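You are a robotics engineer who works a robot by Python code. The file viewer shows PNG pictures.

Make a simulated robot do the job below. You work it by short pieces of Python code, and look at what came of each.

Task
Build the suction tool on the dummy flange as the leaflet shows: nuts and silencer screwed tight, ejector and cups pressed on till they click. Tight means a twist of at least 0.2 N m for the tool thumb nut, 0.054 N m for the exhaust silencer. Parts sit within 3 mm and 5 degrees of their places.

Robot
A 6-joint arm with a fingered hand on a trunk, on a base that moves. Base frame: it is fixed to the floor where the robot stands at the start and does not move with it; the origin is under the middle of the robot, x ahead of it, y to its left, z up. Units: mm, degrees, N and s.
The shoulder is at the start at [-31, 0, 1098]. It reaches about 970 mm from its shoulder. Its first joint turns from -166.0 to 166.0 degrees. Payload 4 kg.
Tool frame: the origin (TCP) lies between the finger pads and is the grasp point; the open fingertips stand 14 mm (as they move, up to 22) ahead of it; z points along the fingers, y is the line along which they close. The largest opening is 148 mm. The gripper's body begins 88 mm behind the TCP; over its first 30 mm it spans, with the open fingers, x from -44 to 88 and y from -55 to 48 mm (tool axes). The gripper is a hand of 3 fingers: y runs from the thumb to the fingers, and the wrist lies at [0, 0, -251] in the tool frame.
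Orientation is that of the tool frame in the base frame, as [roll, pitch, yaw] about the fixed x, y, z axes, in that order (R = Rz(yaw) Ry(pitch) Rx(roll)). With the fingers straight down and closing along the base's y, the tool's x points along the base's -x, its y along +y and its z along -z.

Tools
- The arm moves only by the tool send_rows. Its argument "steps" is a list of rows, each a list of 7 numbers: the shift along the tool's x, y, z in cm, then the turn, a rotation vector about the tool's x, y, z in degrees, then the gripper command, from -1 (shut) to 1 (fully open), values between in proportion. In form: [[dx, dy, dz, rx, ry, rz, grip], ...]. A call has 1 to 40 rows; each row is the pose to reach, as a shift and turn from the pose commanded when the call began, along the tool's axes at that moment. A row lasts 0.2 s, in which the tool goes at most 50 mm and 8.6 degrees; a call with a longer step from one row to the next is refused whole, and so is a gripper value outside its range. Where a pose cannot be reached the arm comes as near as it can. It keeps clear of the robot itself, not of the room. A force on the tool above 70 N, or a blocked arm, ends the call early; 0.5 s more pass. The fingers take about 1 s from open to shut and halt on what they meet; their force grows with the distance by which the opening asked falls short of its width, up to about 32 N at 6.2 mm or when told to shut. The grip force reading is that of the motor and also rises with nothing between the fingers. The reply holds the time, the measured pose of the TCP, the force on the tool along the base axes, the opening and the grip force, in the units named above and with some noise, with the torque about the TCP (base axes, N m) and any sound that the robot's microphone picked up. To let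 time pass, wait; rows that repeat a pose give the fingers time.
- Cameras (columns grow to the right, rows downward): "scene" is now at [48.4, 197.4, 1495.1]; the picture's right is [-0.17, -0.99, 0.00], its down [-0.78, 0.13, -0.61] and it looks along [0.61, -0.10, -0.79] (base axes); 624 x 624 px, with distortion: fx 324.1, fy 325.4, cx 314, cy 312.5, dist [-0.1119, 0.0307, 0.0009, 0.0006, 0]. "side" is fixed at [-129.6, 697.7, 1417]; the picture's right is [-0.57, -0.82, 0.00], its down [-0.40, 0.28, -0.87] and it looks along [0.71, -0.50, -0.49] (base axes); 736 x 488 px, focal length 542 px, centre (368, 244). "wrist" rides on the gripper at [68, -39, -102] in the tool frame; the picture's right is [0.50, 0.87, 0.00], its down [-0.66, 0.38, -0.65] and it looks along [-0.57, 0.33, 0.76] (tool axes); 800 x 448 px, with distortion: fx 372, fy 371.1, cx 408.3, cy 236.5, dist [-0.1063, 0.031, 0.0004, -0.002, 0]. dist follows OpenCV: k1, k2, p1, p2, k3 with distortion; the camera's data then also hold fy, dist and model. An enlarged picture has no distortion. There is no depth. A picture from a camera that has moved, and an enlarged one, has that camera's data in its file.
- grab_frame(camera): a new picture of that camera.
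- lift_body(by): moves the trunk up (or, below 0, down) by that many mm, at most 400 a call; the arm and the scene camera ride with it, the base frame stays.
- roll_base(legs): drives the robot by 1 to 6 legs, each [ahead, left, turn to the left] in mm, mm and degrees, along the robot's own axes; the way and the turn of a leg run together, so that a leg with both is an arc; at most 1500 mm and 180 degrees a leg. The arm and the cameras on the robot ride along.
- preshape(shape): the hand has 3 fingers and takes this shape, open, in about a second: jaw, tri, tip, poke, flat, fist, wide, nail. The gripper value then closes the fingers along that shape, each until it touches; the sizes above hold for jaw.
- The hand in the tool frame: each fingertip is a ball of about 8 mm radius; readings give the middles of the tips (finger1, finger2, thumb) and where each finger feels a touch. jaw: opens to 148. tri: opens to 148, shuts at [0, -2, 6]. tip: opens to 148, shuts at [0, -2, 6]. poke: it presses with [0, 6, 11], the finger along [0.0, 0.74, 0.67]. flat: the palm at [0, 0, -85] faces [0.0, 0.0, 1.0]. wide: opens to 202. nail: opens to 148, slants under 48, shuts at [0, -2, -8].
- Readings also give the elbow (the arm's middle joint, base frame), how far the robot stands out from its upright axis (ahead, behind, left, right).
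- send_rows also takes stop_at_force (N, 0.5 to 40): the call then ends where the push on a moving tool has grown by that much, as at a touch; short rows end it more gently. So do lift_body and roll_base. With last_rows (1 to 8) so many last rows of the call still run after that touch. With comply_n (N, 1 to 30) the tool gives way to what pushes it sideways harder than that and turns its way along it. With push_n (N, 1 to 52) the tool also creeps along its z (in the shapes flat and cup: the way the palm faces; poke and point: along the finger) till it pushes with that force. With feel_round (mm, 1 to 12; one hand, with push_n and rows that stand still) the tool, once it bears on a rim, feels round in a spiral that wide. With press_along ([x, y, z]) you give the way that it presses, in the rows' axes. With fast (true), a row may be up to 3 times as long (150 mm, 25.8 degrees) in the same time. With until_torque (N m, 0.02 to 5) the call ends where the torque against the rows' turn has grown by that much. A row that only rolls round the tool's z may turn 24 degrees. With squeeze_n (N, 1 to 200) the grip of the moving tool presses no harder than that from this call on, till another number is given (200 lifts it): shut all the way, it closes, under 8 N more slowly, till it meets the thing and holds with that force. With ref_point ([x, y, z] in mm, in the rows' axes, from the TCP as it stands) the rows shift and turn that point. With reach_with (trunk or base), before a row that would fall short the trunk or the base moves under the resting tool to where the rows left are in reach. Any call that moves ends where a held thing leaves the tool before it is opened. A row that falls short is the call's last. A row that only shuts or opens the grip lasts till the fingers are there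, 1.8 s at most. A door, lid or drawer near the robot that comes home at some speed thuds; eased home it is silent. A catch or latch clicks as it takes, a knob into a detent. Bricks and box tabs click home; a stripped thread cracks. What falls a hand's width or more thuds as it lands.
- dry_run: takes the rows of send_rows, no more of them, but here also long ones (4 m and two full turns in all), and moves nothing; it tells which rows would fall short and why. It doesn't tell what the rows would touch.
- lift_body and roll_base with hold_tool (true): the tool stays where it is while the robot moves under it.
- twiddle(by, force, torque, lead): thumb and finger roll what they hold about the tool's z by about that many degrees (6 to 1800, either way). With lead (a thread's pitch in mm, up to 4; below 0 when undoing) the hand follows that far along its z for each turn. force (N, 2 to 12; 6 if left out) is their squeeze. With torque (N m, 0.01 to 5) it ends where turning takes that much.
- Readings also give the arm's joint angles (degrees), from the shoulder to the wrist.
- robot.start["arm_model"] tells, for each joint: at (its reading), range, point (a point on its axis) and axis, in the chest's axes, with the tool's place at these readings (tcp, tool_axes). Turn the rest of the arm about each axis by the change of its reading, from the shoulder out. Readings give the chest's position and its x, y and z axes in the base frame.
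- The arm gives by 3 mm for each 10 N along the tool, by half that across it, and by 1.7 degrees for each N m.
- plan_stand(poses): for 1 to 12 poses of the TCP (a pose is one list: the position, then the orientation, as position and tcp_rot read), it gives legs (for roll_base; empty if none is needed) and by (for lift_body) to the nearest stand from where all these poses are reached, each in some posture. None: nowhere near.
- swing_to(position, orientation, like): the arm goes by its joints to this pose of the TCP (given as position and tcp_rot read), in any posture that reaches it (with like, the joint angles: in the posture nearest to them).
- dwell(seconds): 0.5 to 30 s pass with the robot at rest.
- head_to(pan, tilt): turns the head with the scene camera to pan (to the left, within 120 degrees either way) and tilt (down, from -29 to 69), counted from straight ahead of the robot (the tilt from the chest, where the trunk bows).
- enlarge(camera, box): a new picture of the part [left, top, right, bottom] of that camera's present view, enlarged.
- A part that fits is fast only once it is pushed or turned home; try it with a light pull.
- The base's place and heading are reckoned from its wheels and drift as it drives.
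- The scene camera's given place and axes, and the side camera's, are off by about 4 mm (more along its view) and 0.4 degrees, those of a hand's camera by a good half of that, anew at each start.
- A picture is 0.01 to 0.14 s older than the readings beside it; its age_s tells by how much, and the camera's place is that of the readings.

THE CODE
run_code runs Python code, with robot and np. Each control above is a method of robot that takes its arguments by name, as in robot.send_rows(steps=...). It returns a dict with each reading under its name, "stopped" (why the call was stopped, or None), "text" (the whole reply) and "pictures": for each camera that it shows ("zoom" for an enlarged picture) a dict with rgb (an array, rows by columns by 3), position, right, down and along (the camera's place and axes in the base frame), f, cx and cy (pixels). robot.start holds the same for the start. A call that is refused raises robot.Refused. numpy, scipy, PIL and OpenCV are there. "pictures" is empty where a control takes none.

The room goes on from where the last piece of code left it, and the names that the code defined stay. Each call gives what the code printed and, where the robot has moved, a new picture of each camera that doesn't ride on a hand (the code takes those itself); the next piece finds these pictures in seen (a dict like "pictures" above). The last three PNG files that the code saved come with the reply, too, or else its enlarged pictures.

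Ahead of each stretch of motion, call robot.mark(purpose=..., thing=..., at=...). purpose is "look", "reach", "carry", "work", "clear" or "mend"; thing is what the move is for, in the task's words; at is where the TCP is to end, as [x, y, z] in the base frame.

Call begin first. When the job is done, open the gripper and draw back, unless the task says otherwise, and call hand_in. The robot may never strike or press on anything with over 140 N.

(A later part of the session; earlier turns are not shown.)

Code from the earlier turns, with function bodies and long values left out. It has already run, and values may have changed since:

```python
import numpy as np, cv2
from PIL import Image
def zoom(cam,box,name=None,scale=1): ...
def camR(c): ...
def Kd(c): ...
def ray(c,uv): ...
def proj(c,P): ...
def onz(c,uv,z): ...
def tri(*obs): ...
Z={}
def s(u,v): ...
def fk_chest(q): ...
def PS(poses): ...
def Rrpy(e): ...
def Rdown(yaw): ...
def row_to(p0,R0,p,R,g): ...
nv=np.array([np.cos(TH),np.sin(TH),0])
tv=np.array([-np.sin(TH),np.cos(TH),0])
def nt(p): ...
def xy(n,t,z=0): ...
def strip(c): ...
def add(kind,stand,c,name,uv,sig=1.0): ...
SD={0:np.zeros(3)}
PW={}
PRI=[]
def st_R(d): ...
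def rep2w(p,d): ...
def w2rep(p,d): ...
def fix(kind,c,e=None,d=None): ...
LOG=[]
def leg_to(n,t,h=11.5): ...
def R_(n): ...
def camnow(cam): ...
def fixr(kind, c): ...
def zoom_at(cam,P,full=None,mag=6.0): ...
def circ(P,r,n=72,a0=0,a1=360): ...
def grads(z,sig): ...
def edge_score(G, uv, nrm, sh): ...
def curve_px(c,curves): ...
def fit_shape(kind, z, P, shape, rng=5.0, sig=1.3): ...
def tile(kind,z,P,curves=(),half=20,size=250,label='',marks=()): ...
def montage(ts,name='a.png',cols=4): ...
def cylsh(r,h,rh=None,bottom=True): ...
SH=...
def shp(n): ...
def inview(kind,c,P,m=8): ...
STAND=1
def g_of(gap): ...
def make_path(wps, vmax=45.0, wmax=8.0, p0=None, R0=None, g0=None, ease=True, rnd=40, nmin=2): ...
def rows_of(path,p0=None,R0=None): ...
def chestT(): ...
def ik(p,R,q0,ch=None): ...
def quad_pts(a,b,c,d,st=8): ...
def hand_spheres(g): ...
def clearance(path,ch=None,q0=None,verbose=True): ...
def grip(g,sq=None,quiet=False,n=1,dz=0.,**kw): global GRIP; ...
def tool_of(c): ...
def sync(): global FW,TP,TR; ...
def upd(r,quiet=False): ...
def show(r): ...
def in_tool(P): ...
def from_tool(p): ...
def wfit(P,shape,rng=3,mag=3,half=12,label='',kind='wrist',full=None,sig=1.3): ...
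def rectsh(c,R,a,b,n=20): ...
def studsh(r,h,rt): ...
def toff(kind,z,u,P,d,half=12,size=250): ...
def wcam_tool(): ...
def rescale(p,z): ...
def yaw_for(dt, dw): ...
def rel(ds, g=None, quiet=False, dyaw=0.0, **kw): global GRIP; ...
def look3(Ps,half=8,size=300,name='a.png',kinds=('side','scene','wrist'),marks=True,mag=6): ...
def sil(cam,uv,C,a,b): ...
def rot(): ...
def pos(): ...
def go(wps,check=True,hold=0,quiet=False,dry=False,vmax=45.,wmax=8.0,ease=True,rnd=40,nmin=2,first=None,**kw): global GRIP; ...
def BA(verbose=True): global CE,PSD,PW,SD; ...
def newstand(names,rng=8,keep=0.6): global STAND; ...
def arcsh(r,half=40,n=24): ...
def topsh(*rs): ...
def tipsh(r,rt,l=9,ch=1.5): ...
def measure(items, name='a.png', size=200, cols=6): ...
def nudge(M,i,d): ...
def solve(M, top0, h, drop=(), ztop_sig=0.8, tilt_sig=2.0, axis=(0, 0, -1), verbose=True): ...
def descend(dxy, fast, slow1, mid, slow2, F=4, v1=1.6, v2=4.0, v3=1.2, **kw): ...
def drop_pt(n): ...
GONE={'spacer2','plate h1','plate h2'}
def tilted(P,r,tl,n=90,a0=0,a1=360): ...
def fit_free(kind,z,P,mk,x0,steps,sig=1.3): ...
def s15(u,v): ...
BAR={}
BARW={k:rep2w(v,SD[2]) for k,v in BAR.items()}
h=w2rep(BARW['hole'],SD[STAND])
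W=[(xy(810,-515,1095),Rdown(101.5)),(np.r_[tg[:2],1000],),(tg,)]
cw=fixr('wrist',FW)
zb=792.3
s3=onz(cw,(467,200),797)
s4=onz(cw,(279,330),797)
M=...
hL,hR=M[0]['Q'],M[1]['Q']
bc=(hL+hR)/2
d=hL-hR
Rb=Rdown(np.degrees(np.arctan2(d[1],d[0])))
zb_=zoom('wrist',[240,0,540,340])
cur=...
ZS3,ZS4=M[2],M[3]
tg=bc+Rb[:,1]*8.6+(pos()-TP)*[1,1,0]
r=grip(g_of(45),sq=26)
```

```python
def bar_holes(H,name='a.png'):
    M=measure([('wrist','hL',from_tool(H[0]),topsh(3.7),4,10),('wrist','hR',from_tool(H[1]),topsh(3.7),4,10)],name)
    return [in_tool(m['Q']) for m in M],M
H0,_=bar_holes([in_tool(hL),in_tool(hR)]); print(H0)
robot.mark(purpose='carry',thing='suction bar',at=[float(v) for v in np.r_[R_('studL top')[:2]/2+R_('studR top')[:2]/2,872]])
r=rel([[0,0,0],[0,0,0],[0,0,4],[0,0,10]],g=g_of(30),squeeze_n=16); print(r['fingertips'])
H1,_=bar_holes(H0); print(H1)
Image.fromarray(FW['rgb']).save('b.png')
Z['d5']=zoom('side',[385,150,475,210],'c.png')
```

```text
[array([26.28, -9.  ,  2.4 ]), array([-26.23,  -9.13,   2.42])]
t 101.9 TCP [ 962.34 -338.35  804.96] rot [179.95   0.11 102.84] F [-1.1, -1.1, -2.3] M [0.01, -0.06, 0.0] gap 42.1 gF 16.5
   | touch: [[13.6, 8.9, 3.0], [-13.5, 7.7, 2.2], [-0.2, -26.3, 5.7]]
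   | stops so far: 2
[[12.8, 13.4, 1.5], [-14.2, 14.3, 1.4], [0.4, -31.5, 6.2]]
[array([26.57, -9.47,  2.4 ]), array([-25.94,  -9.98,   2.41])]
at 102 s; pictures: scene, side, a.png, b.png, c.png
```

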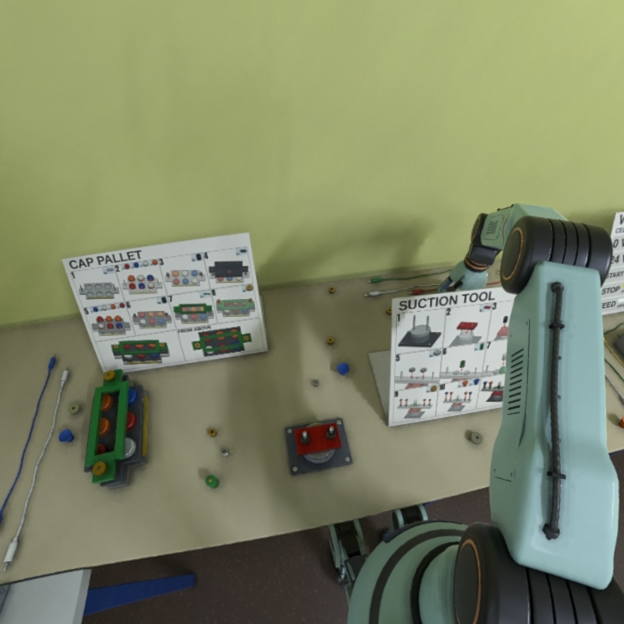

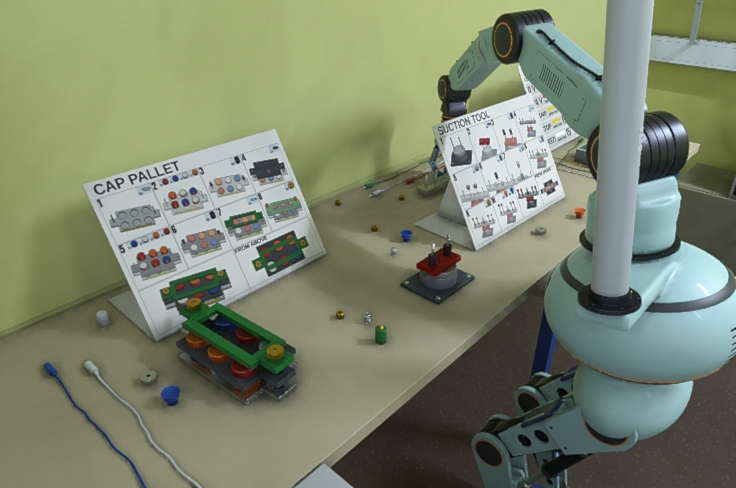

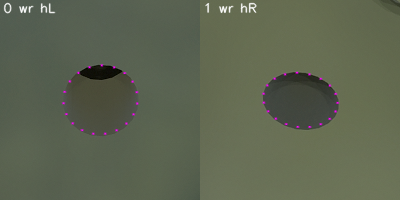

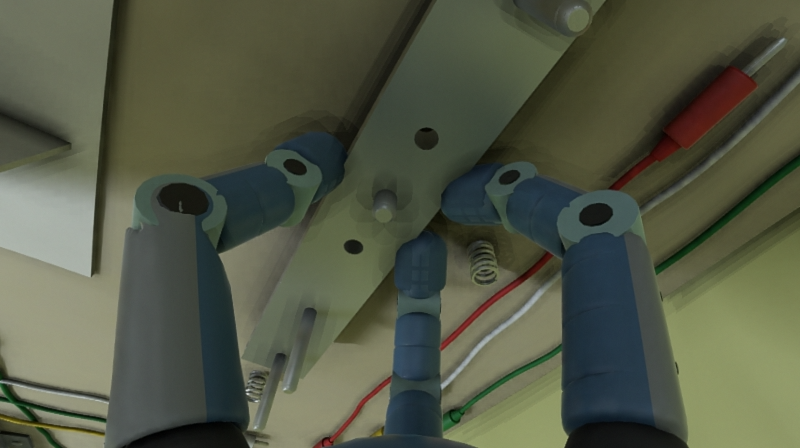

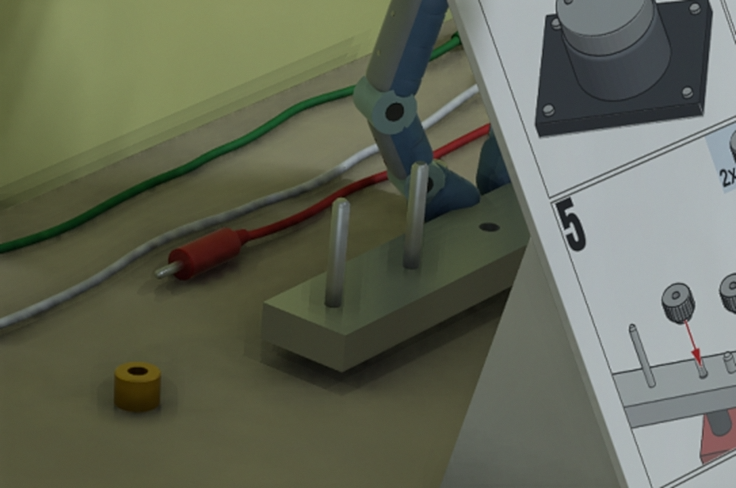

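```python
EXTRA=[]
_hs=hand_spheres
def hand_spheres(g): return _hs(max(g,GMIN))+EXTRA
GMIN=g_of(45)
EXTRA=[(np.array([x,-9.5,8.]),20) for x in np.arange(-120,121,15)]+[(np.array([x,-9.5,-30.]),6) for x in(-115,-72,72,115)]
sL,sR=R_('studL top'),R_('studR top'); fc=(sL+sR)/2; hc=(H1[0]+H1[1])/2
Rp=Rdown(yaw_for(H1[0]-H1[1],sL-sR)); tg=np.r_[fc[:2],884.7+5+12]-Rp@hc; print(tg,nt(tg))
p=pos()
W=[(p+[0,0,55],),(xy(835,-400,915),Rp),(xy(810,-78,925),),(tg+[14,3,16],),(tg,)]
r=go(W,vmax=34,rnd=60,hold=1); print(tg,pos(),r['fingertips'])
def held_holes(H,r=3.7,kinds=('wrist','side','scene')):
    M=measure([(k,'h%d'%i,from_tool(h),topsh(r),3,10) for i,h in enumerate(H) for k in kinds]); return M
M=held_holes(H1)
for m in M: print(m['kind'],m['key'],m['Q'],in_tool(m['Q']),round(m['sc'],2))
Image.fromarray(FW['rgb']).save('b.png')
```

```text
[577.86  41.84 904.11] [574.61 -74.2  904.11]
rows 31 ik err 0.0 q end [-30.   8.   0. 138. -10.  27.  37.] {'sucleaf': (22.7, 'hand20', 25)}
t 108.3 TCP [578.87  43.21 902.84] rot [179.98   0.02 102.65] F [-0.5, 0.0, -3.4] M [-0.03, -0.02, -0.01] gap 42.0 gF 16.3
   | touch: [[13.8, 6.8, 4.8], [-14.9, 7.3, 4.3], [-0.2, -30.1, 6.0]]
   | stops so far: 2
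[577.86  41.84 904.11] [578.73  43.2  903.32] [[14.2, 13.1, 1.6], [-15.0, 11.1, 1.9], [0.3, -33.7, 5.8]]
wrist h0 [562.33  66.57 900.43] [ 26.42 -11.02   2.4 ] 0.61
side h0 [562.26  66.16 900.43] [ 26.04 -11.18   2.4 ] 1.03
scene h0 [562.23  66.22 900.43] [ 26.1  -11.19   2.4 ] 0.81
wrist h1 [572.93  15.9  900.43] [-25.34 -11.77   2.41] 0.91
side h1 [573.21  15.7  900.43] [-25.6  -11.54   2.41] 1.25
scene h1 [572.91  15.52 900.43] [-25.71 -11.87   2.41] 0.52
at 108 s; pictures: scene, side, a.png, b.png
```

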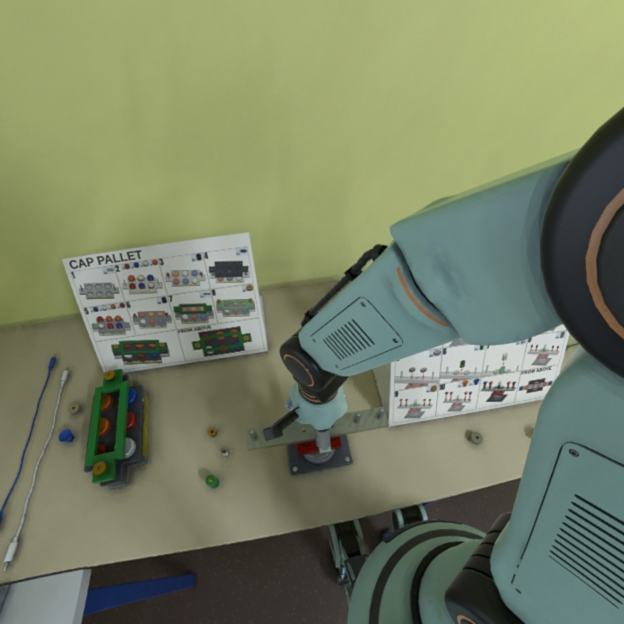

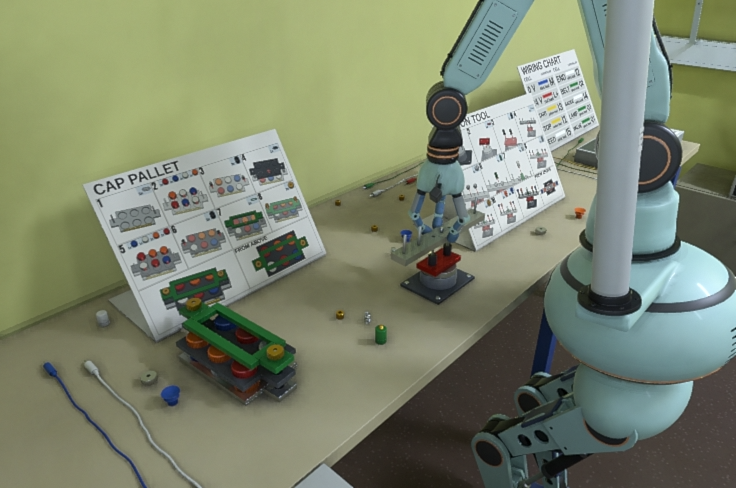

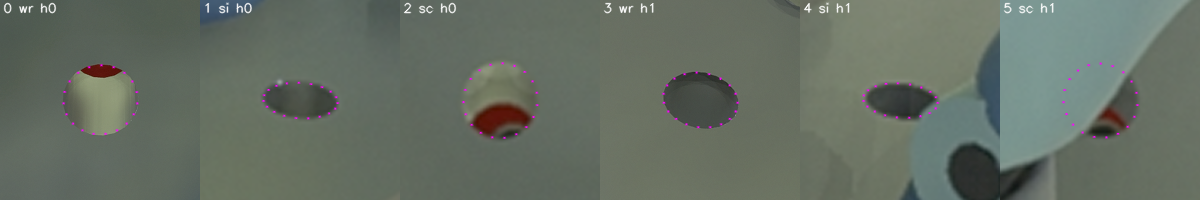

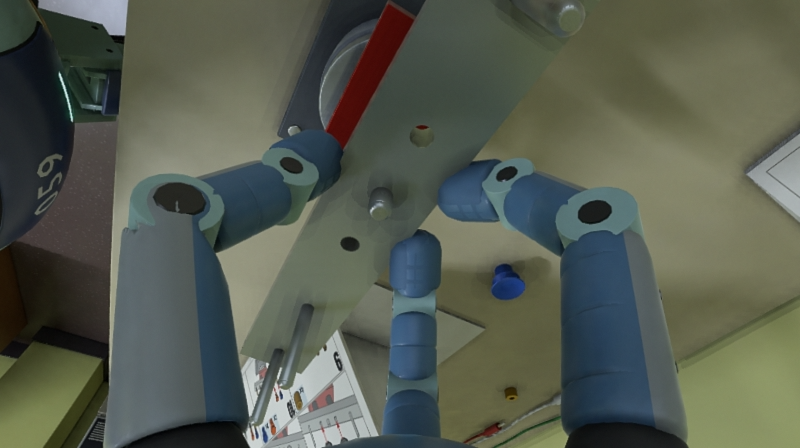

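```python
def tri_m(M,key,kinds): return tri(*[(fixr(m['kind'],m['z']),m['u']) for m in M if m['key']==key and m['kind'] in kinds])
a,ea=tri_m(M,'h0',('side','scene')); b,eb=tri_m(M,'h1',('side','scene','wrist')); print(a,ea,b,eb); print('err',a-sL,b-sR,'yaw err',np.degrees(np.arctan2(*(a-b)[1::-1])-np.arctan2(*(sL-sR)[1::-1])))
bc=(a+b)/2; Rb=Rdown(np.degrees(np.arctan2(*(a-b)[1::-1])))
cur=rectsh(bc,Rb,131,18,80)+rectsh(bc-[0,0,12],Rb,131,18,80)+[circ(bc+Rb[:,0]*k+[0,0,38],3,20) for k in(-115,-72,72,115)]
zd=zoom_at('side',bc,None,5); Image.fromarray(tile('side',zd,bc,cur,half=110,size=1100)[200:900]).save('b.png')
```

```text
[562.21  66.21 900.47] [0.01, 0.01] [573.06  15.65 900.32] [0.13, 0.19, 0.18]
err [-0.47  0.86 15.8 ] [-0.9   1.11 15.65] yaw err -0.4072611084466571
at 108 s; pictures: b.png
```

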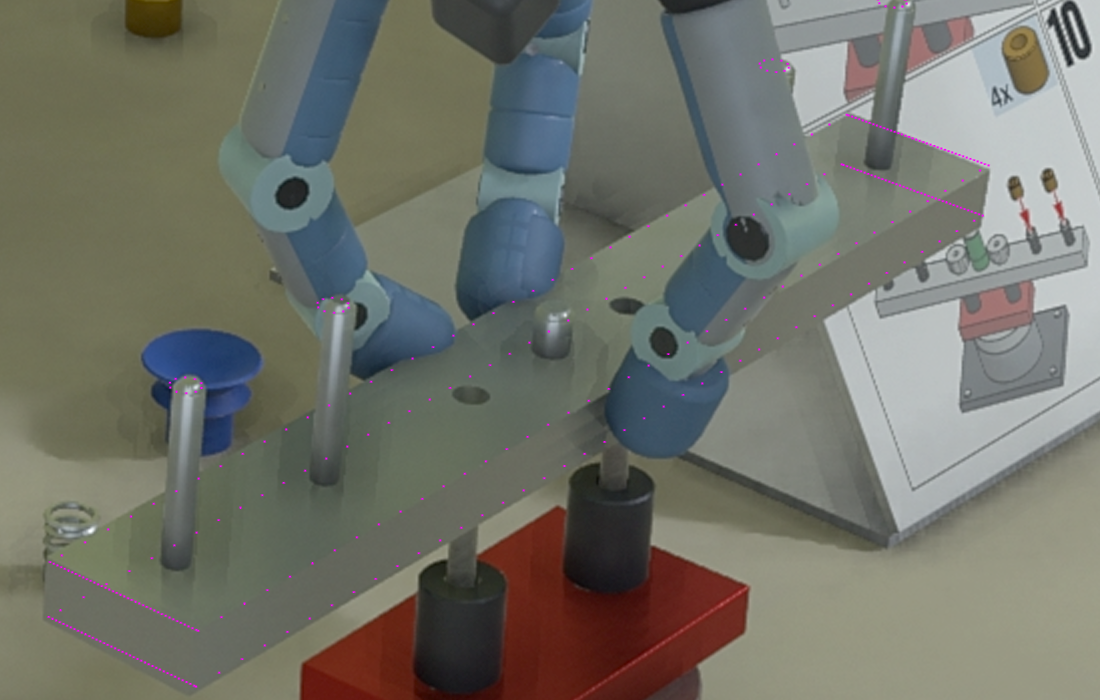

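```python
r=descend((0.6,-0.98),1.0,17,28,35,F=5,v1=1.5,v2=3,dyaw=0.4); print(r['fingertips'])
look3([sL,sR],size=300,half=12,marks=False)
```

```text
t 112.7 TCP [577.17  42.42 874.87] rot [-179.96    0.09  103.14] F [0.1, 0.2, -1.0] M [0.01, -0.01, -0.01] gap 42.9 gF 16.4
   | touch: [[13.6, 8.2, 4.4], [-15.2, 7.7, 3.6], [0.2, -28.6, 5.9]]
   | stops so far: 2
   | stopped in row 19: the force on the tool changed by as much as was asked; the commanded pose now lies on the row's line, as far along as the tool got
went down 28.4 of 35
[[13.9, 13.2, 3.4], [-16.3, 12.1, 2.7], [0.4, -33.0, 6.3]]
at 113 s; pictures: scene, side, a.png
```

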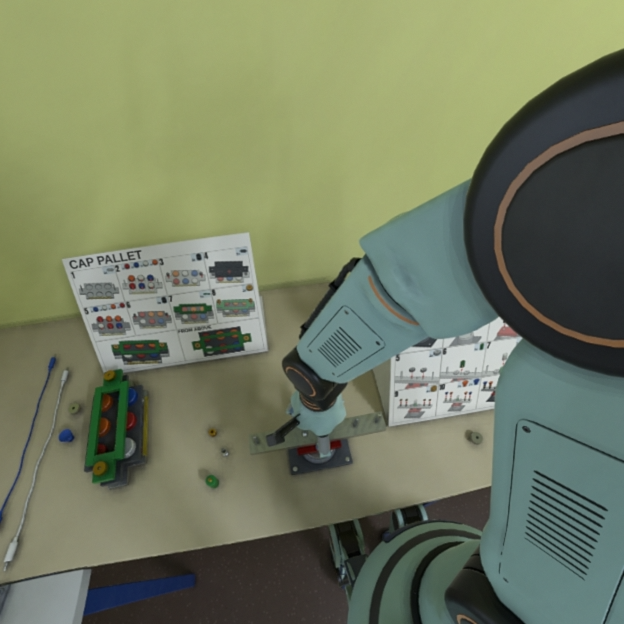

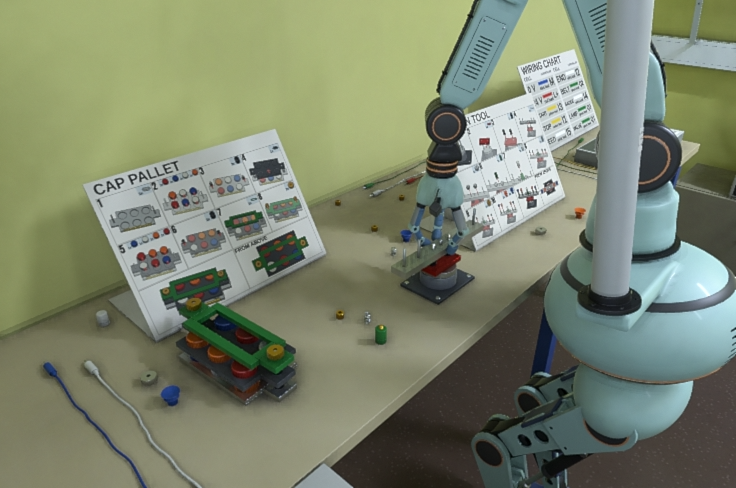

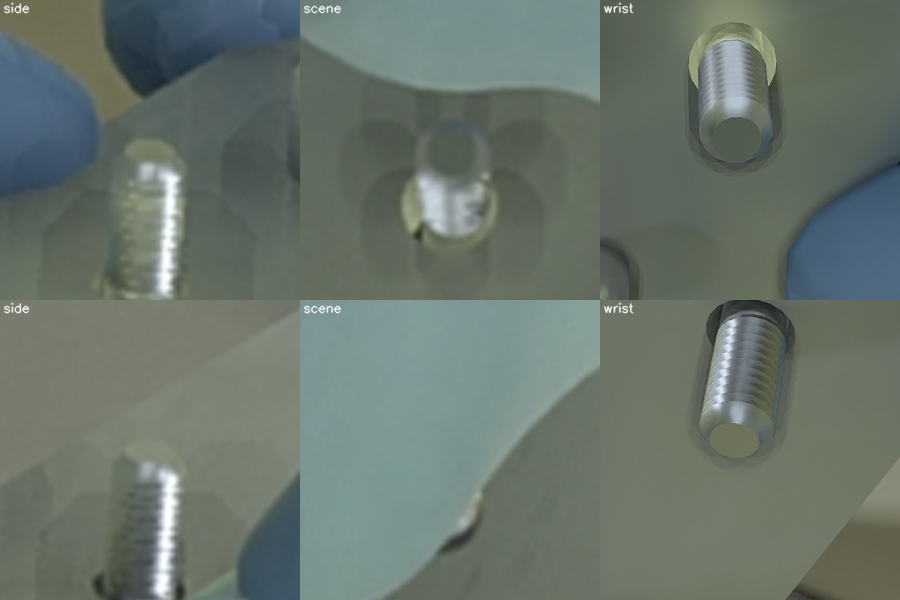

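```python
c=np.r_[fc[:2],855]; zd=zoom_at('side',c,None,6)
cur=[circ(np.r_[p_[:2],z],9.2,40) for p_ in(sL,sR) for z in(836,858)]+rectsh(np.r_[fc[:2],872],Rdown(102.35),131,18,150)+rectsh(np.r_[fc[:2],860],Rdown(102.35),131,18,150)+rectsh(np.r_[fc[:2],836],Rdown(102.35),44,24.5,50)
Image.fromarray(tile('side',zd,c,cur,half=55,size=900)).save('a.png')
# the earlier free view of the spacers gives their height
print(LOG[-1])
```

```text
time_s: 112.7
position: [579.1, 41.6, 874.9]
tcp_rot: [180.0, 0.0, 103.2]
ft_force: [0.1, 0.2, -1.0]
moment: [0.01, -0.01, -0.01]
finger_gap: 42.9
finger_force: 16.4
shape: tip
fingertips: [[13.9, 13.2, 3.4], [-16.3, 12.1, 2.7], [0.4, -33.0, 6.3]]
touch: [[13.6, 8.2, 4.4], [-15.2, 7.7, 3.6], [0.2, -28.6, 5.9]]
joint angles: [-29.3, 12.7, 0.0, 138.6, -11.7, 21.4, 38.7]
elbow: [473.8, -81.5, 1433.2]
joints allow a turn about the tool's z of: [130.0, -210.0]
trunk travel left (down, up): [-250.0, 67.0]
robot x, y, heading: [359.5, -163.9, 12.1]
stands out: [315.0, 293.0, 346.0, 260.0]
chest position: [303.4, -176.3, 1102.4]
chest axes: [[0.9665, 0.205, -0.1542], [-0.2075, 0.9782, 0.0], [0.1509, 0.032, 0.988]]
head pan, tilt: [-9.6, 52.1]
stops so far: 2
stopped in row 19: the force on the tool changed by as much as was asked; the commanded pose now lies on the row's line, as far along as the tool got
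at 113 s; pictures: a.png
```

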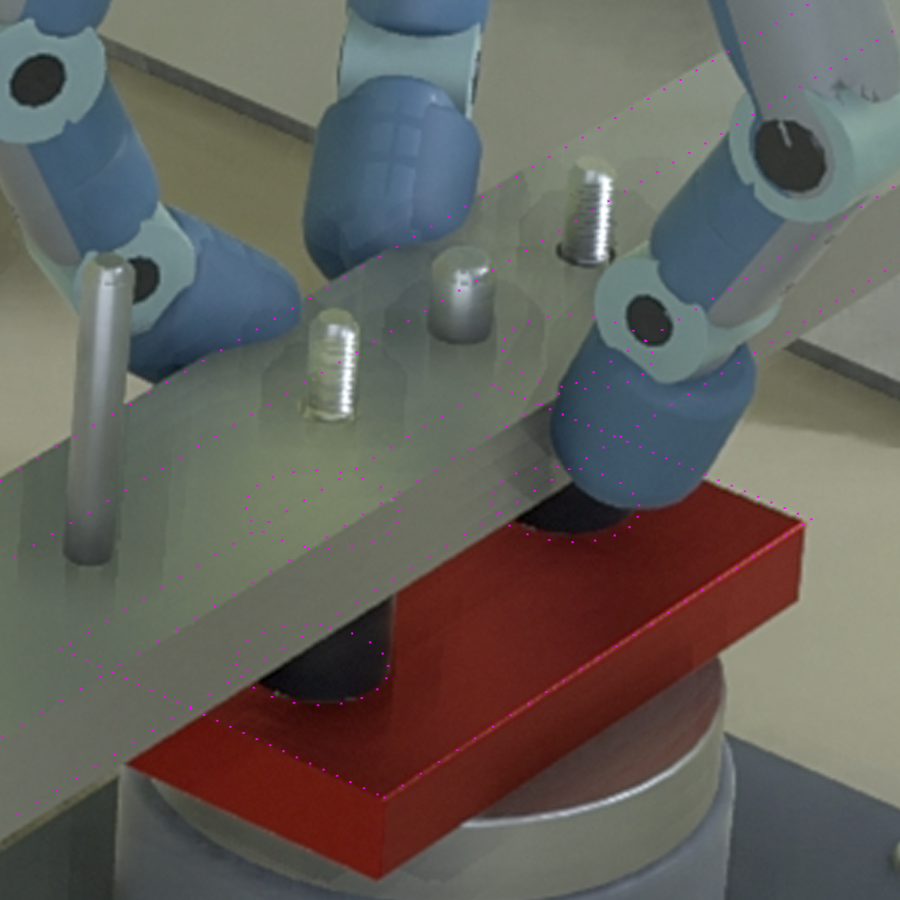

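```python
import re
sh=chestT()[0]+chestT()[1]@[30,0,0]; print(nt(sh))
def probe(p,R):
    t=robot.dry_run(steps=[row_to(pos(),rot(),xy(700,-150,950),Rdown(101.5),0),row_to(pos(),rot(),p,R,0)])['text'].split('\n')[0]; return t
for d in (700,715,725,735,745,760,780,800,830):
    print(d,probe(np.r_[(sh+nv*d)[:2],800],Rdown(101.5))[:210])
print('nut2',ik(np.r_[R_('nut2')[:2],795],Rdown(60),[50,30,0,140,20,15,-30])[:2])
```

```text
[ 291.8  -233.   1097.77]
700 every row is in reach
715 every row is in reach
725 would fall short: row 2 (row 2: the arm is stretched; short by 4.0 mm and 0.0 degrees; the last pose is in reach with the trunk moved by 50.0 mm; with reach_with the robot looks for a place from which the rows 
735 would fall short: row 2 (row 2: the arm is stretched; short by 15.0 mm and 0.0 degrees; no clear posture reaches the last pose from here; it does with the base 100.0 mm ahead and 0.0 to the left; it does with t
745 would fall short: row 2 (row 2: the arm is stretched; short by 26.0 mm and 0.0 degrees; no clear posture reaches the last pose from here; it does with the base 100.0 mm ahead and 0.0 to the left; it does with t
760 would fall short: row 2 (row 2: the arm is stretched; short by 43.0 mm and 0.0 degrees; no clear posture reaches the last pose from here; it does with the base 100.0 mm ahead and 0.0 to the left; it does with t
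780 would fall short: row 2 (row 2: the arm is stretched; short by 64.0 mm and 0.0 degrees; no clear posture reaches the last pose from here; it does with the base 200.0 mm ahead and 0.0 to the left; it does with t
800 would fall short: row 2 (row 2: the arm is stretched; short by 85.0 mm and 0.0 degrees; no clear posture reaches the last pose from here; it does with the base 200.0 mm ahead and 0.0 to the left; with reach_wit
830 would fall short: row 2 (row 2: the arm is stretched; short by 115.0 mm and 0.0 degrees; no clear posture reaches the last pose from here; it does with the base 200.0 mm ahead and 0.0 to the left; with reach_wi
nut2 (array([ 39.62,  26.66,   0.  , 143.88,  65.3 ,   6.21, -62.48]), np.float64(2.7236823922613436e-13))
at 113 s; pictures: scene, side
```

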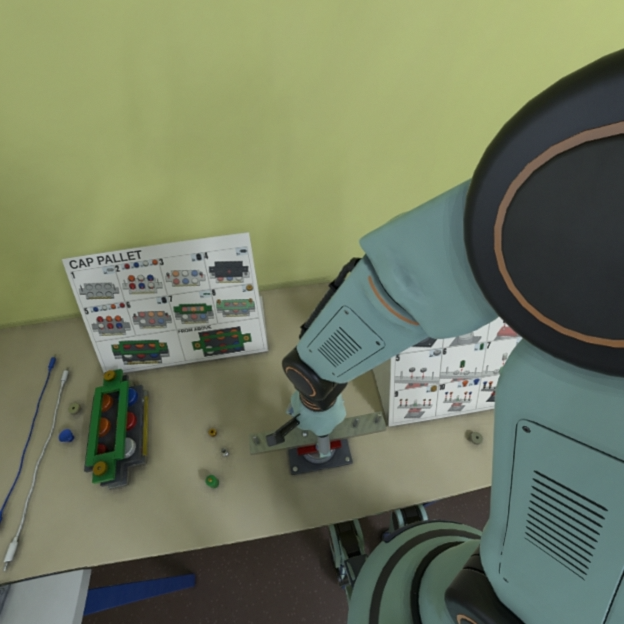

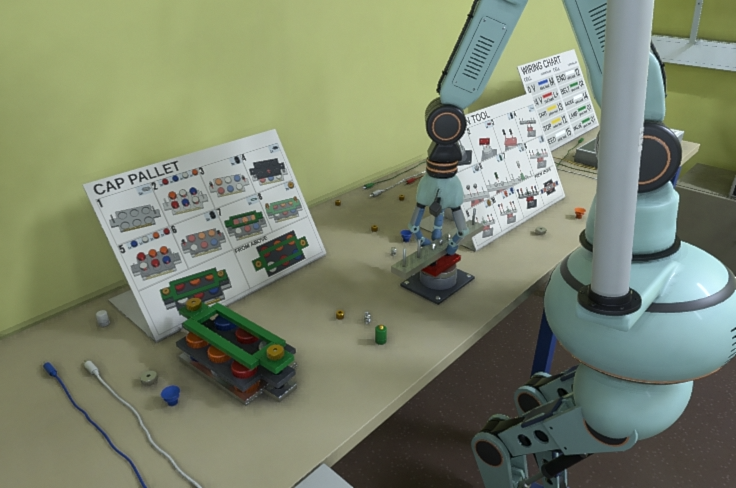

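```python
EXTRA=[]; GMIN=-1
p=pos(); up=xy(600,-60,955)
robot.mark(purpose='clear',thing='suction bar',at=[float(v) for v in up])
r=go([(p+[0,0,60],),(up,Rdown(112),g_of(50))],first=g_of(72),rnd=20)
robot.mark(purpose='reach',thing='tool thumb nut',at=[float(v) for v in R_('nut1')])
r=upd(robot.roll_base(legs=[leg_to(280,-5)])); print(nt(r['robot x, y, heading']))
newstand(['bush1','bush2','bush3','bush4','nut1','nut2','blue1','blue2','screwFL','screwBL','screwFR'],rng=9)
sL,sR=R_('studL top'),R_('studR top'); fc=(sL+sR)/2
c=np.r_[fc[:2],868]; Rq=Rdown(np.degrees(np.arctan2(*(sL-sR)[1::-1])))
cur=rectsh(np.r_[fc[:2],872],Rq,131,18,100)+rectsh(np.r_[fc[:2],860],Rq,131,18,100)+[circ(np.r_[fc[:2],z]+Rq[:,0]*k,3,20) for k in(-115,-72,0,72,115) for z in (872,910 if k else 882)]
Image.fromarray(np.concatenate([tile(k,zoom_at(k,c,None,m),c,cur,half=h,size=1200)[300:900] for k,m,h in(('side',4.5,110),('scene',4,150))])).save('a.png')
```

```text
rows 5 ik err 0.0 q end [-31.   4.   0. 131.  -7.  38.  26.] {}
t 115.2 TCP [599.45  61.05 955.2 ] rot [179.8    0.47 112.15] F [0.7, -0.6, -0.1] M [0.02, -0.02, -0.04] gap 48.4 gF 0.0
   | stops so far: 2
t 117.8 TCP [517.9 274.1 955.8] rot [179.72   0.25 111.63] F [0.0, 0.0, 0.7] M [0.01, -0.02, -0.01] gap 50.5 gF 0.0
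   | stops so far: 2
[282.1   -5.35  11.5 ]
bush1 [-1.44 -2.59] 0.45 False; bush2 [0.78 7.34] 0.58 False; bush3 [ 4.56 -8.73] 0.07 False; bush4 [-12.86  -0.53] 0.29 False; nut1 [ 1.91 -0.49] 0.89 True; nut2 [ 1.52 -0.31] 0.74 True; blue1 [ 1.7  -0.41] 0.92 True; blue2 [ 1.94 -0.44] 0.85 True; screwFL [ 1.64 -0.31] 1.18 True; screwBL [-1.65 -6.15] 0.39 False; screwFR [ 1.61 -0.35] 1.12 True; 
rms mm 0.27 stand [-0.44 -2.49 -0.16]
scene [-0.4  -0.09  0.22 -0.33 -0.02 -0.1 ] +- [1.13 0.95 1.88 0.03 0.07 0.09]
side [ 0.47  2.89 -0.5   0.15  0.24  0.02] +- [2.01 1.13 2.52 0.03 0.1  0.06]
wrist [-0.6   0.04 -1.4   0.25 -0.05 -0.  ] +- [0.7  0.88 1.11 0.06 0.09 0.1 ]
  worst scene 0 T capleaf FL [2.03 0.49]
  worst scene 0 or2 [ 1.04 -1.33]
  worst wrist 0 spring1 [-0.17  1.01]
at 118 s; pictures: scene, side, c.png, a.png
```

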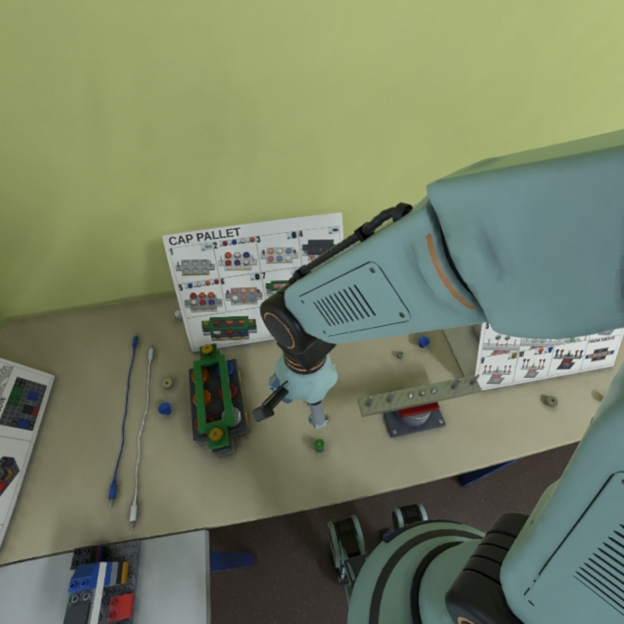

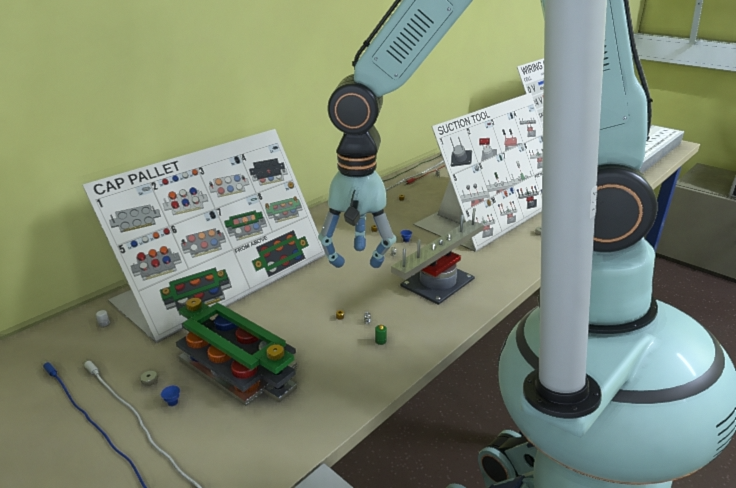

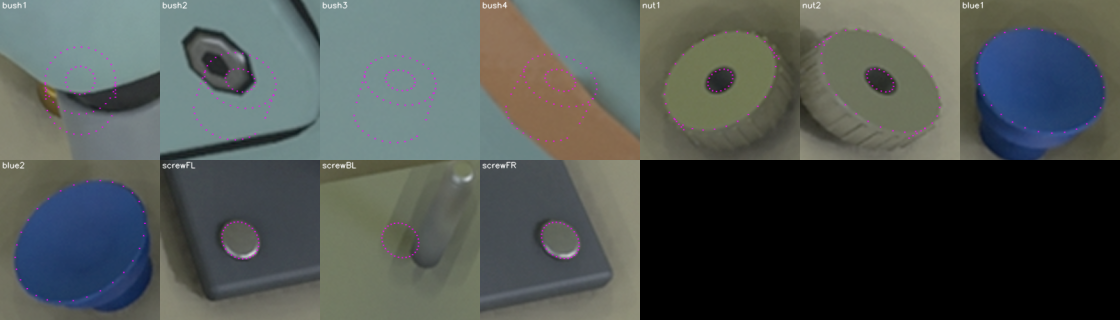

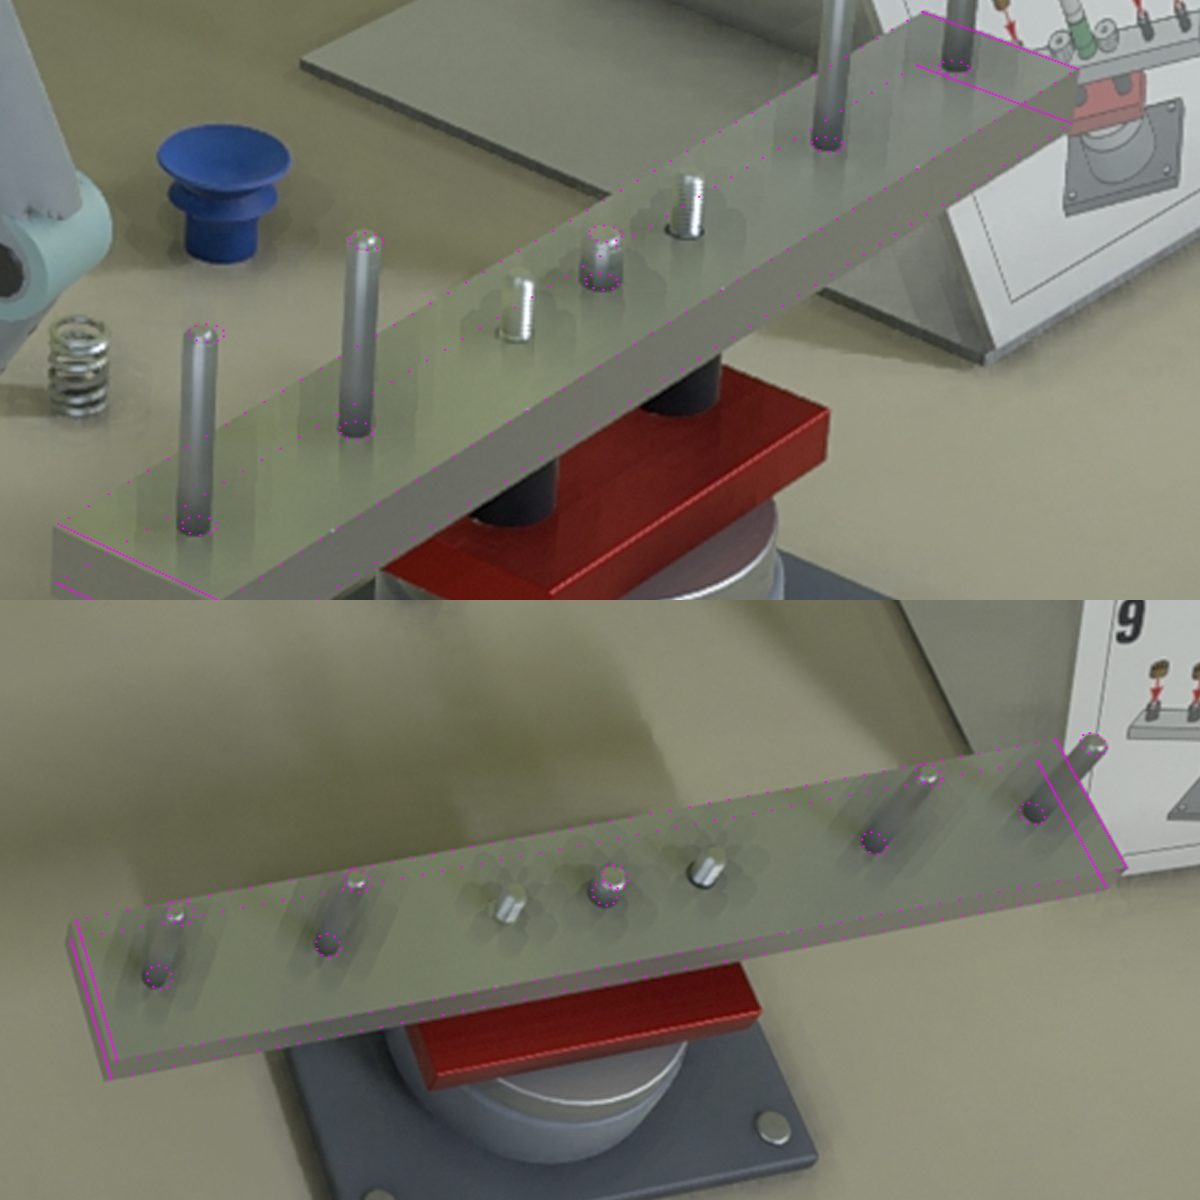

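```python
PRI[:]=[('T base FL',1,np.array([0,0,779.3]),np.array([1e4,1e4,1.5]))]
ZT=778.6
def touchdown(g,R,pre,zstart=799.5,F=2.5,**kw):
    r=go(pre+[(np.r_[g[:2],zstart],R)],quiet=True,**kw)
    e=(g-pos())[:2]
    return e
P=R_('nut1'); robot.mark(purpose='reach',thing='tool thumb nut',at=[float(P[0]),float(P[1]),795.])
Rg=Rdown(131.5)
r=go([(xy(690,455,930),Rg,g_of(44)),(np.r_[P[:2],870],),(np.r_[P[:2],800],)],rnd=40); print(P,pos(),r['fingertips'])
f=wfit(P,topsh(11.6,2.7),rng=5,mag=3,half=25); print(in_tool(f['P']),f['sc'],f['P']-P)
montage([f['tile']]); Image.fromarray(FW['rgb']).save('b.png')
```

```text
rows 12 ik err 0.0 q end [-46.  64.   0.  50.  -7.  60.  19.] {'pallet': (23.6, 'hand6', 10)}
t 120.7 TCP [615.   622.91 799.61] rot [179.92   0.13 131.25] F [-0.2, 0.9, 0.6] M [-0.01, 0.0, 0.02] gap 45.1 gF 0.0
   | stops so far: 2
[615.09 620.91 792.06] [614.4  622.6  800.06] [[24.9, 15.5, 6.1], [-26.3, 15.1, 5.7], [-0.1, -30.8, 6.4]]
[-3.64 -0.42  7.56] 0.40173435846054706 [ 2.02 -1.02  0.  ]
at 121 s; pictures: scene, side, a.png, b.png
```

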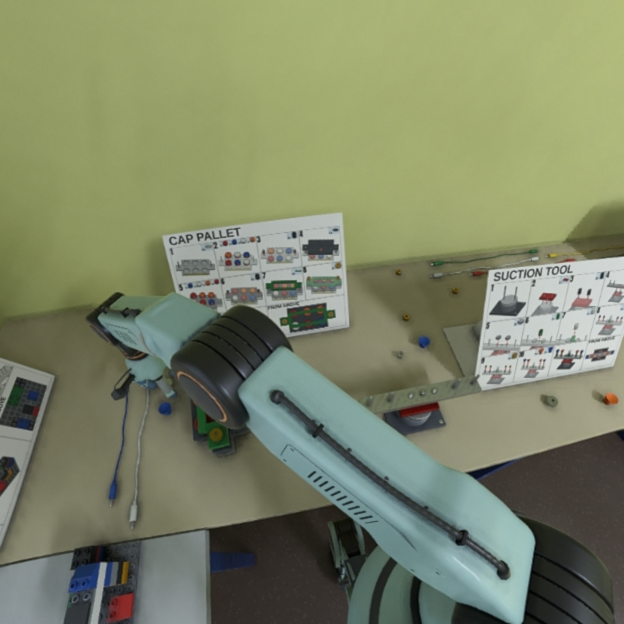

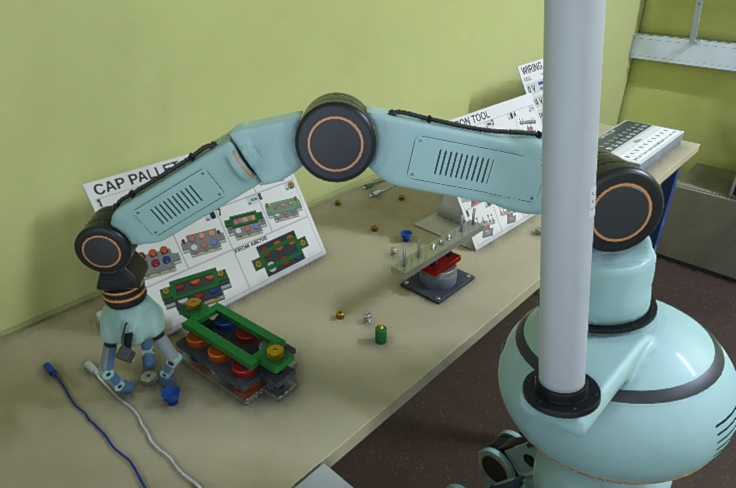

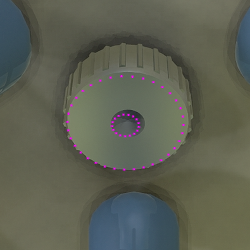

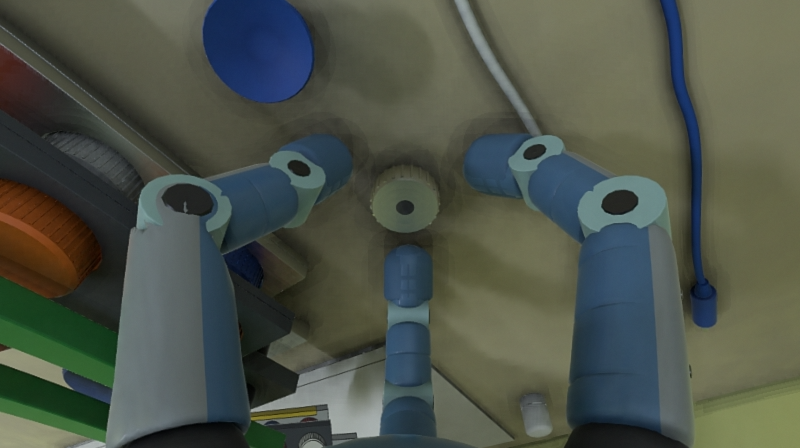

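```python
e=rot()@np.array([-1.5,0.8,0])
r=rel([[e[0],e[1],-z] for z in np.arange(1.3,9.5,1.3)],stop_at_force=2.5); print(pos())
r=grip(-1,sq=9); print(r['fingertips'],r['position'])
SH['nut']=topsh(12.0,3.1)
f=wfit(np.r_[from_tool([-2,-1,0])[:2],792.1],SH['nut'],rng=5,mag=3,half=18); print(in_tool(f['P']),f['sc'])
look3([from_tool([0,0,-8])],half=60,size=700,kinds=('side','wrist'),marks=False)
```

```text
t 122.3 TCP [617.24 620.7  794.12] rot [179.98   0.09 131.18] F [-0.5, -0.1, 0.5] M [0.01, 0.02, -0.04] gap 45.2 gF 0.2
   | touch: [-, -, [-0.7, -33.2, 14.3]]
   | stops so far: 2
   | stopped in row 6: the force on the tool changed by as much as was asked; the commanded pose now lies on the row's line, as far along as the tool got
[617.17 620.6  794.86]
t 123.8 TCP [617.29 620.86 793.95] rot [179.95   0.09 131.19] F [0.1, -0.2, -0.2] M [0.02, 0.06, -0.03] gap 21.3 gF 9.0
   | mean force: [0.18, -0.15, 0.22]
   | touch: [[11.5, 5.7, 6.1], [-9.7, 5.7, 5.1], [1.7, -12.0, 6.3]]
   | stops so far: 2
[[16.3, 10.1, 6.2], [-15.1, 9.9, 5.0], [0.2, -17.3, 5.7]] [617.2, 620.6, 795.3]
[-0.03  0.28  1.85] 0.7416976862258395
at 124 s; pictures: scene, side, a.png
```

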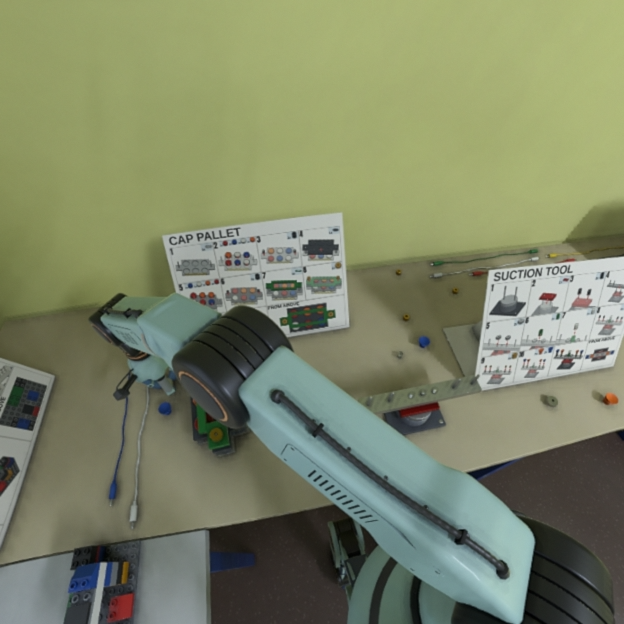

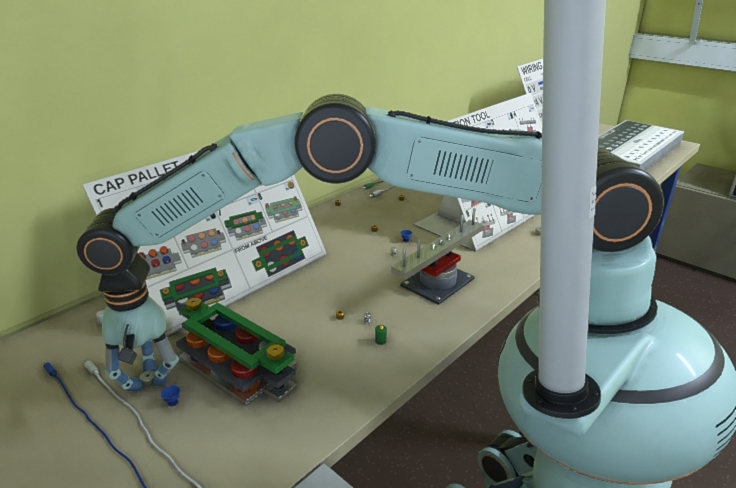

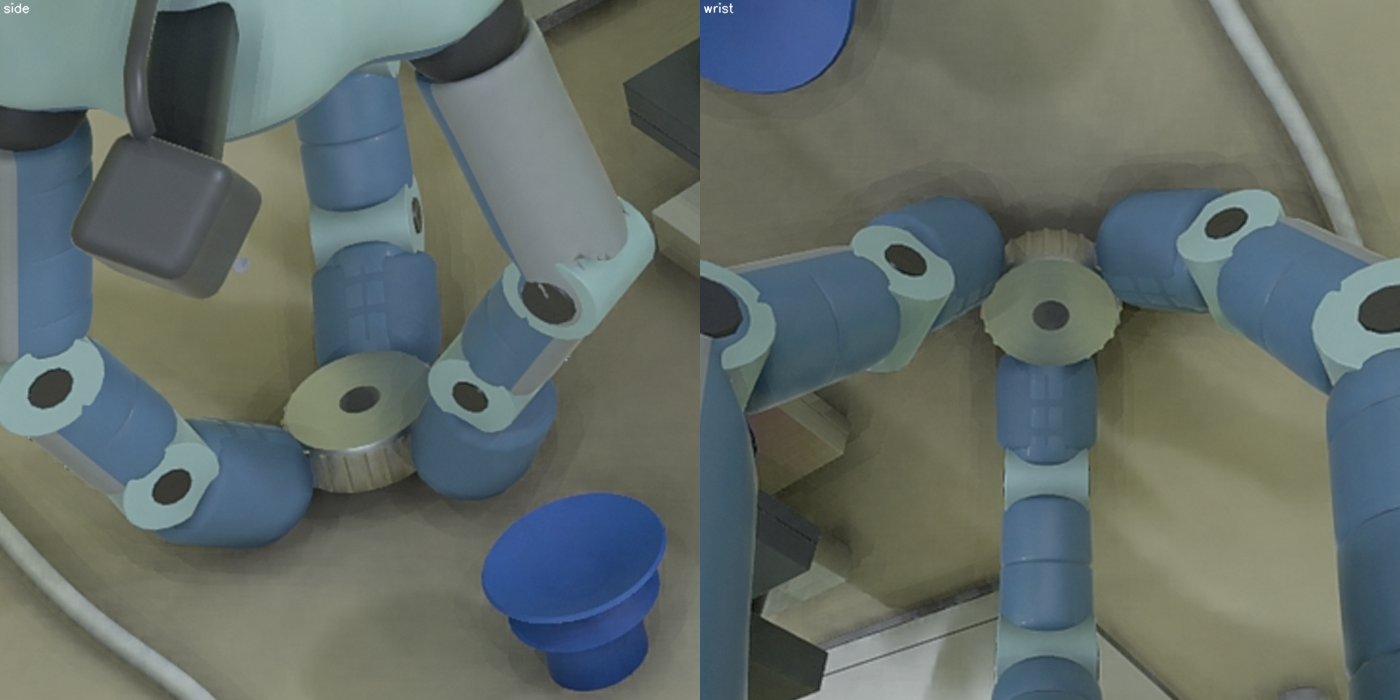

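```python
def t2px(kind,z,P,half,size,q): 
    return toff(kind,z,proj(fixr(kind,z),P),P,np.array(q)-size/2,half,size)
Pc=from_tool([0,0,-8]); zsd=zoom_at('side',Pc); zw=zoom_at('wrist',Pc,FW,1.3)
for n,a,b in(('f1 DIP',(172,487),(527,222)),('f1 PIP',(50,388),(686,313)),('th DIP',(470,397),(205,259)),('th PIP',(548,302),(8,308)),('nut',(360,399),(350,315))):
    Q,e=tri((fixr('side',zsd),t2px('side',zsd,Pc,60,700,a)),(fixr('wrist',zw),t2px('wrist',zw,Pc,60,700,b))); q=in_tool(Q); print(n,q,np.hypot(*q[:2]).round(1),e)
```

```text
f1 DIP [33.64 11.8  -5.23] 35.6 [0.03, 0.03]
f1 PIP [ 44.23  19.47 -35.31] 48.3 [0.18, 0.18]
th DIP [  7.31 -28.95 -11.21] 29.9 [0.45, 0.45]
th PIP [  7.35 -48.94 -36.95] 49.5 [0.43, 0.43]
nut [-0.63  0.78  3.58] 1.0 [0.4, 0.4]
at 124 s; pictures: 397_zoom.png, 398_zoom.png
```

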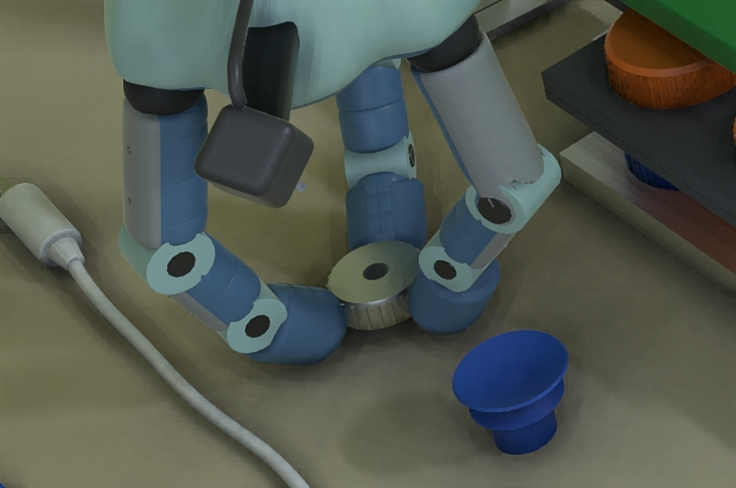

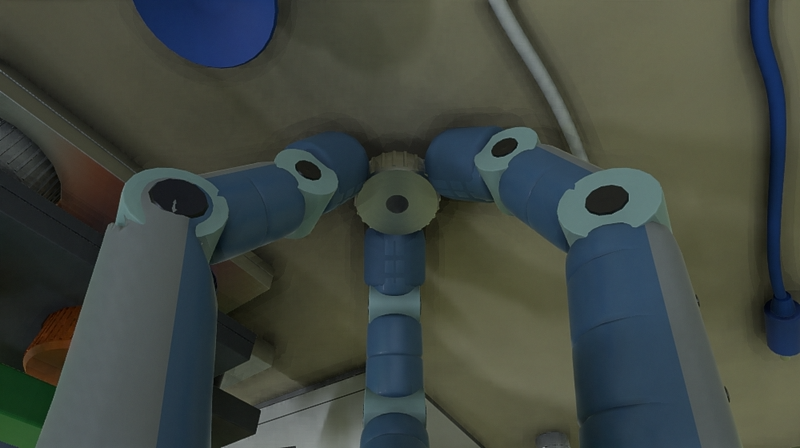

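```python
GONE.add('nut1'); HELD=np.array([-0.5,0.6,3.0]); HB=16.3
sL,sR=R_('studL top'),R_('studR top'); Rg=Rdown(113); tg=np.r_[sL[:2],sL[2]+21+HB]-Rg@(HELD*[1,1,0])
robot.mark(purpose='carry',thing='tool thumb nut',at=[float(sL[0]),float(sL[1]),899.])
p=pos()
r=go([(p+[0,0,90],),(xy(690,440,945),Rdown(128)),(tg+[0,12,28],Rg),(tg,)],rnd=45,hold=1); print(tg,pos(),r['fingertips'])
look3([from_tool([0,0,20])],half=45,size=500,marks=False,name='b.png')
T0=from_tool(HELD)
M=measure([('wrist','top',T0,SH['nut'],3,15),('wrist','studL',sL,tipsh(3,1.9),2.5,8),('wrist','studR',sR,tipsh(3,1.9),2.5,8),('side','top',T0,SH['nut'],3,15),('scene','top',T0,SH['nut'],3,15),('side','studL',sL,tipsh(3,1.9),1.5,8)])
T,B,x=solve(M,T0,13.5); print('err',T-sL)
```

```text
rows 19 ik err 0.0 q end [  8.   3.   0. 139.   3.  29. -22.] {'pallet': (28.0, 'hand6', 0)}
t 127.9 TCP [565.8   65.57 921.56] rot [-179.93   -0.08  113.43] F [0.3, -0.1, -0.1] M [0.02, 0.01, -0.01] gap 21.3 gF 8.7
   | touch: [[12.1, 5.9, 5.6], [-10.5, 5.7, 4.8], [1.0, -12.0, 6.1]]
   | stops so far: 2
[563.62  65.22 921.97] [565.8   65.09 921.63] [[16.6, 9.0, 5.7], [-15.1, 9.9, 5.0], [0.2, -17.3, 5.7]]
shot [ 0.51 -0.51  0.03] top [565.58  65.73 921.12] +- [0.53 0.42 0.45] tilt [0. 0.] +- [2. 2.] bottom [565.58  65.73 907.62] 
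 res [ -0.5   0.    3.3   1.3  -0.6  -1.2   5.3   0.6  -4.2  -6.    2.  -11.8]
err [ 1.21  0.74 36.44]
at 128 s; pictures: scene, side, b.png, a.png
```

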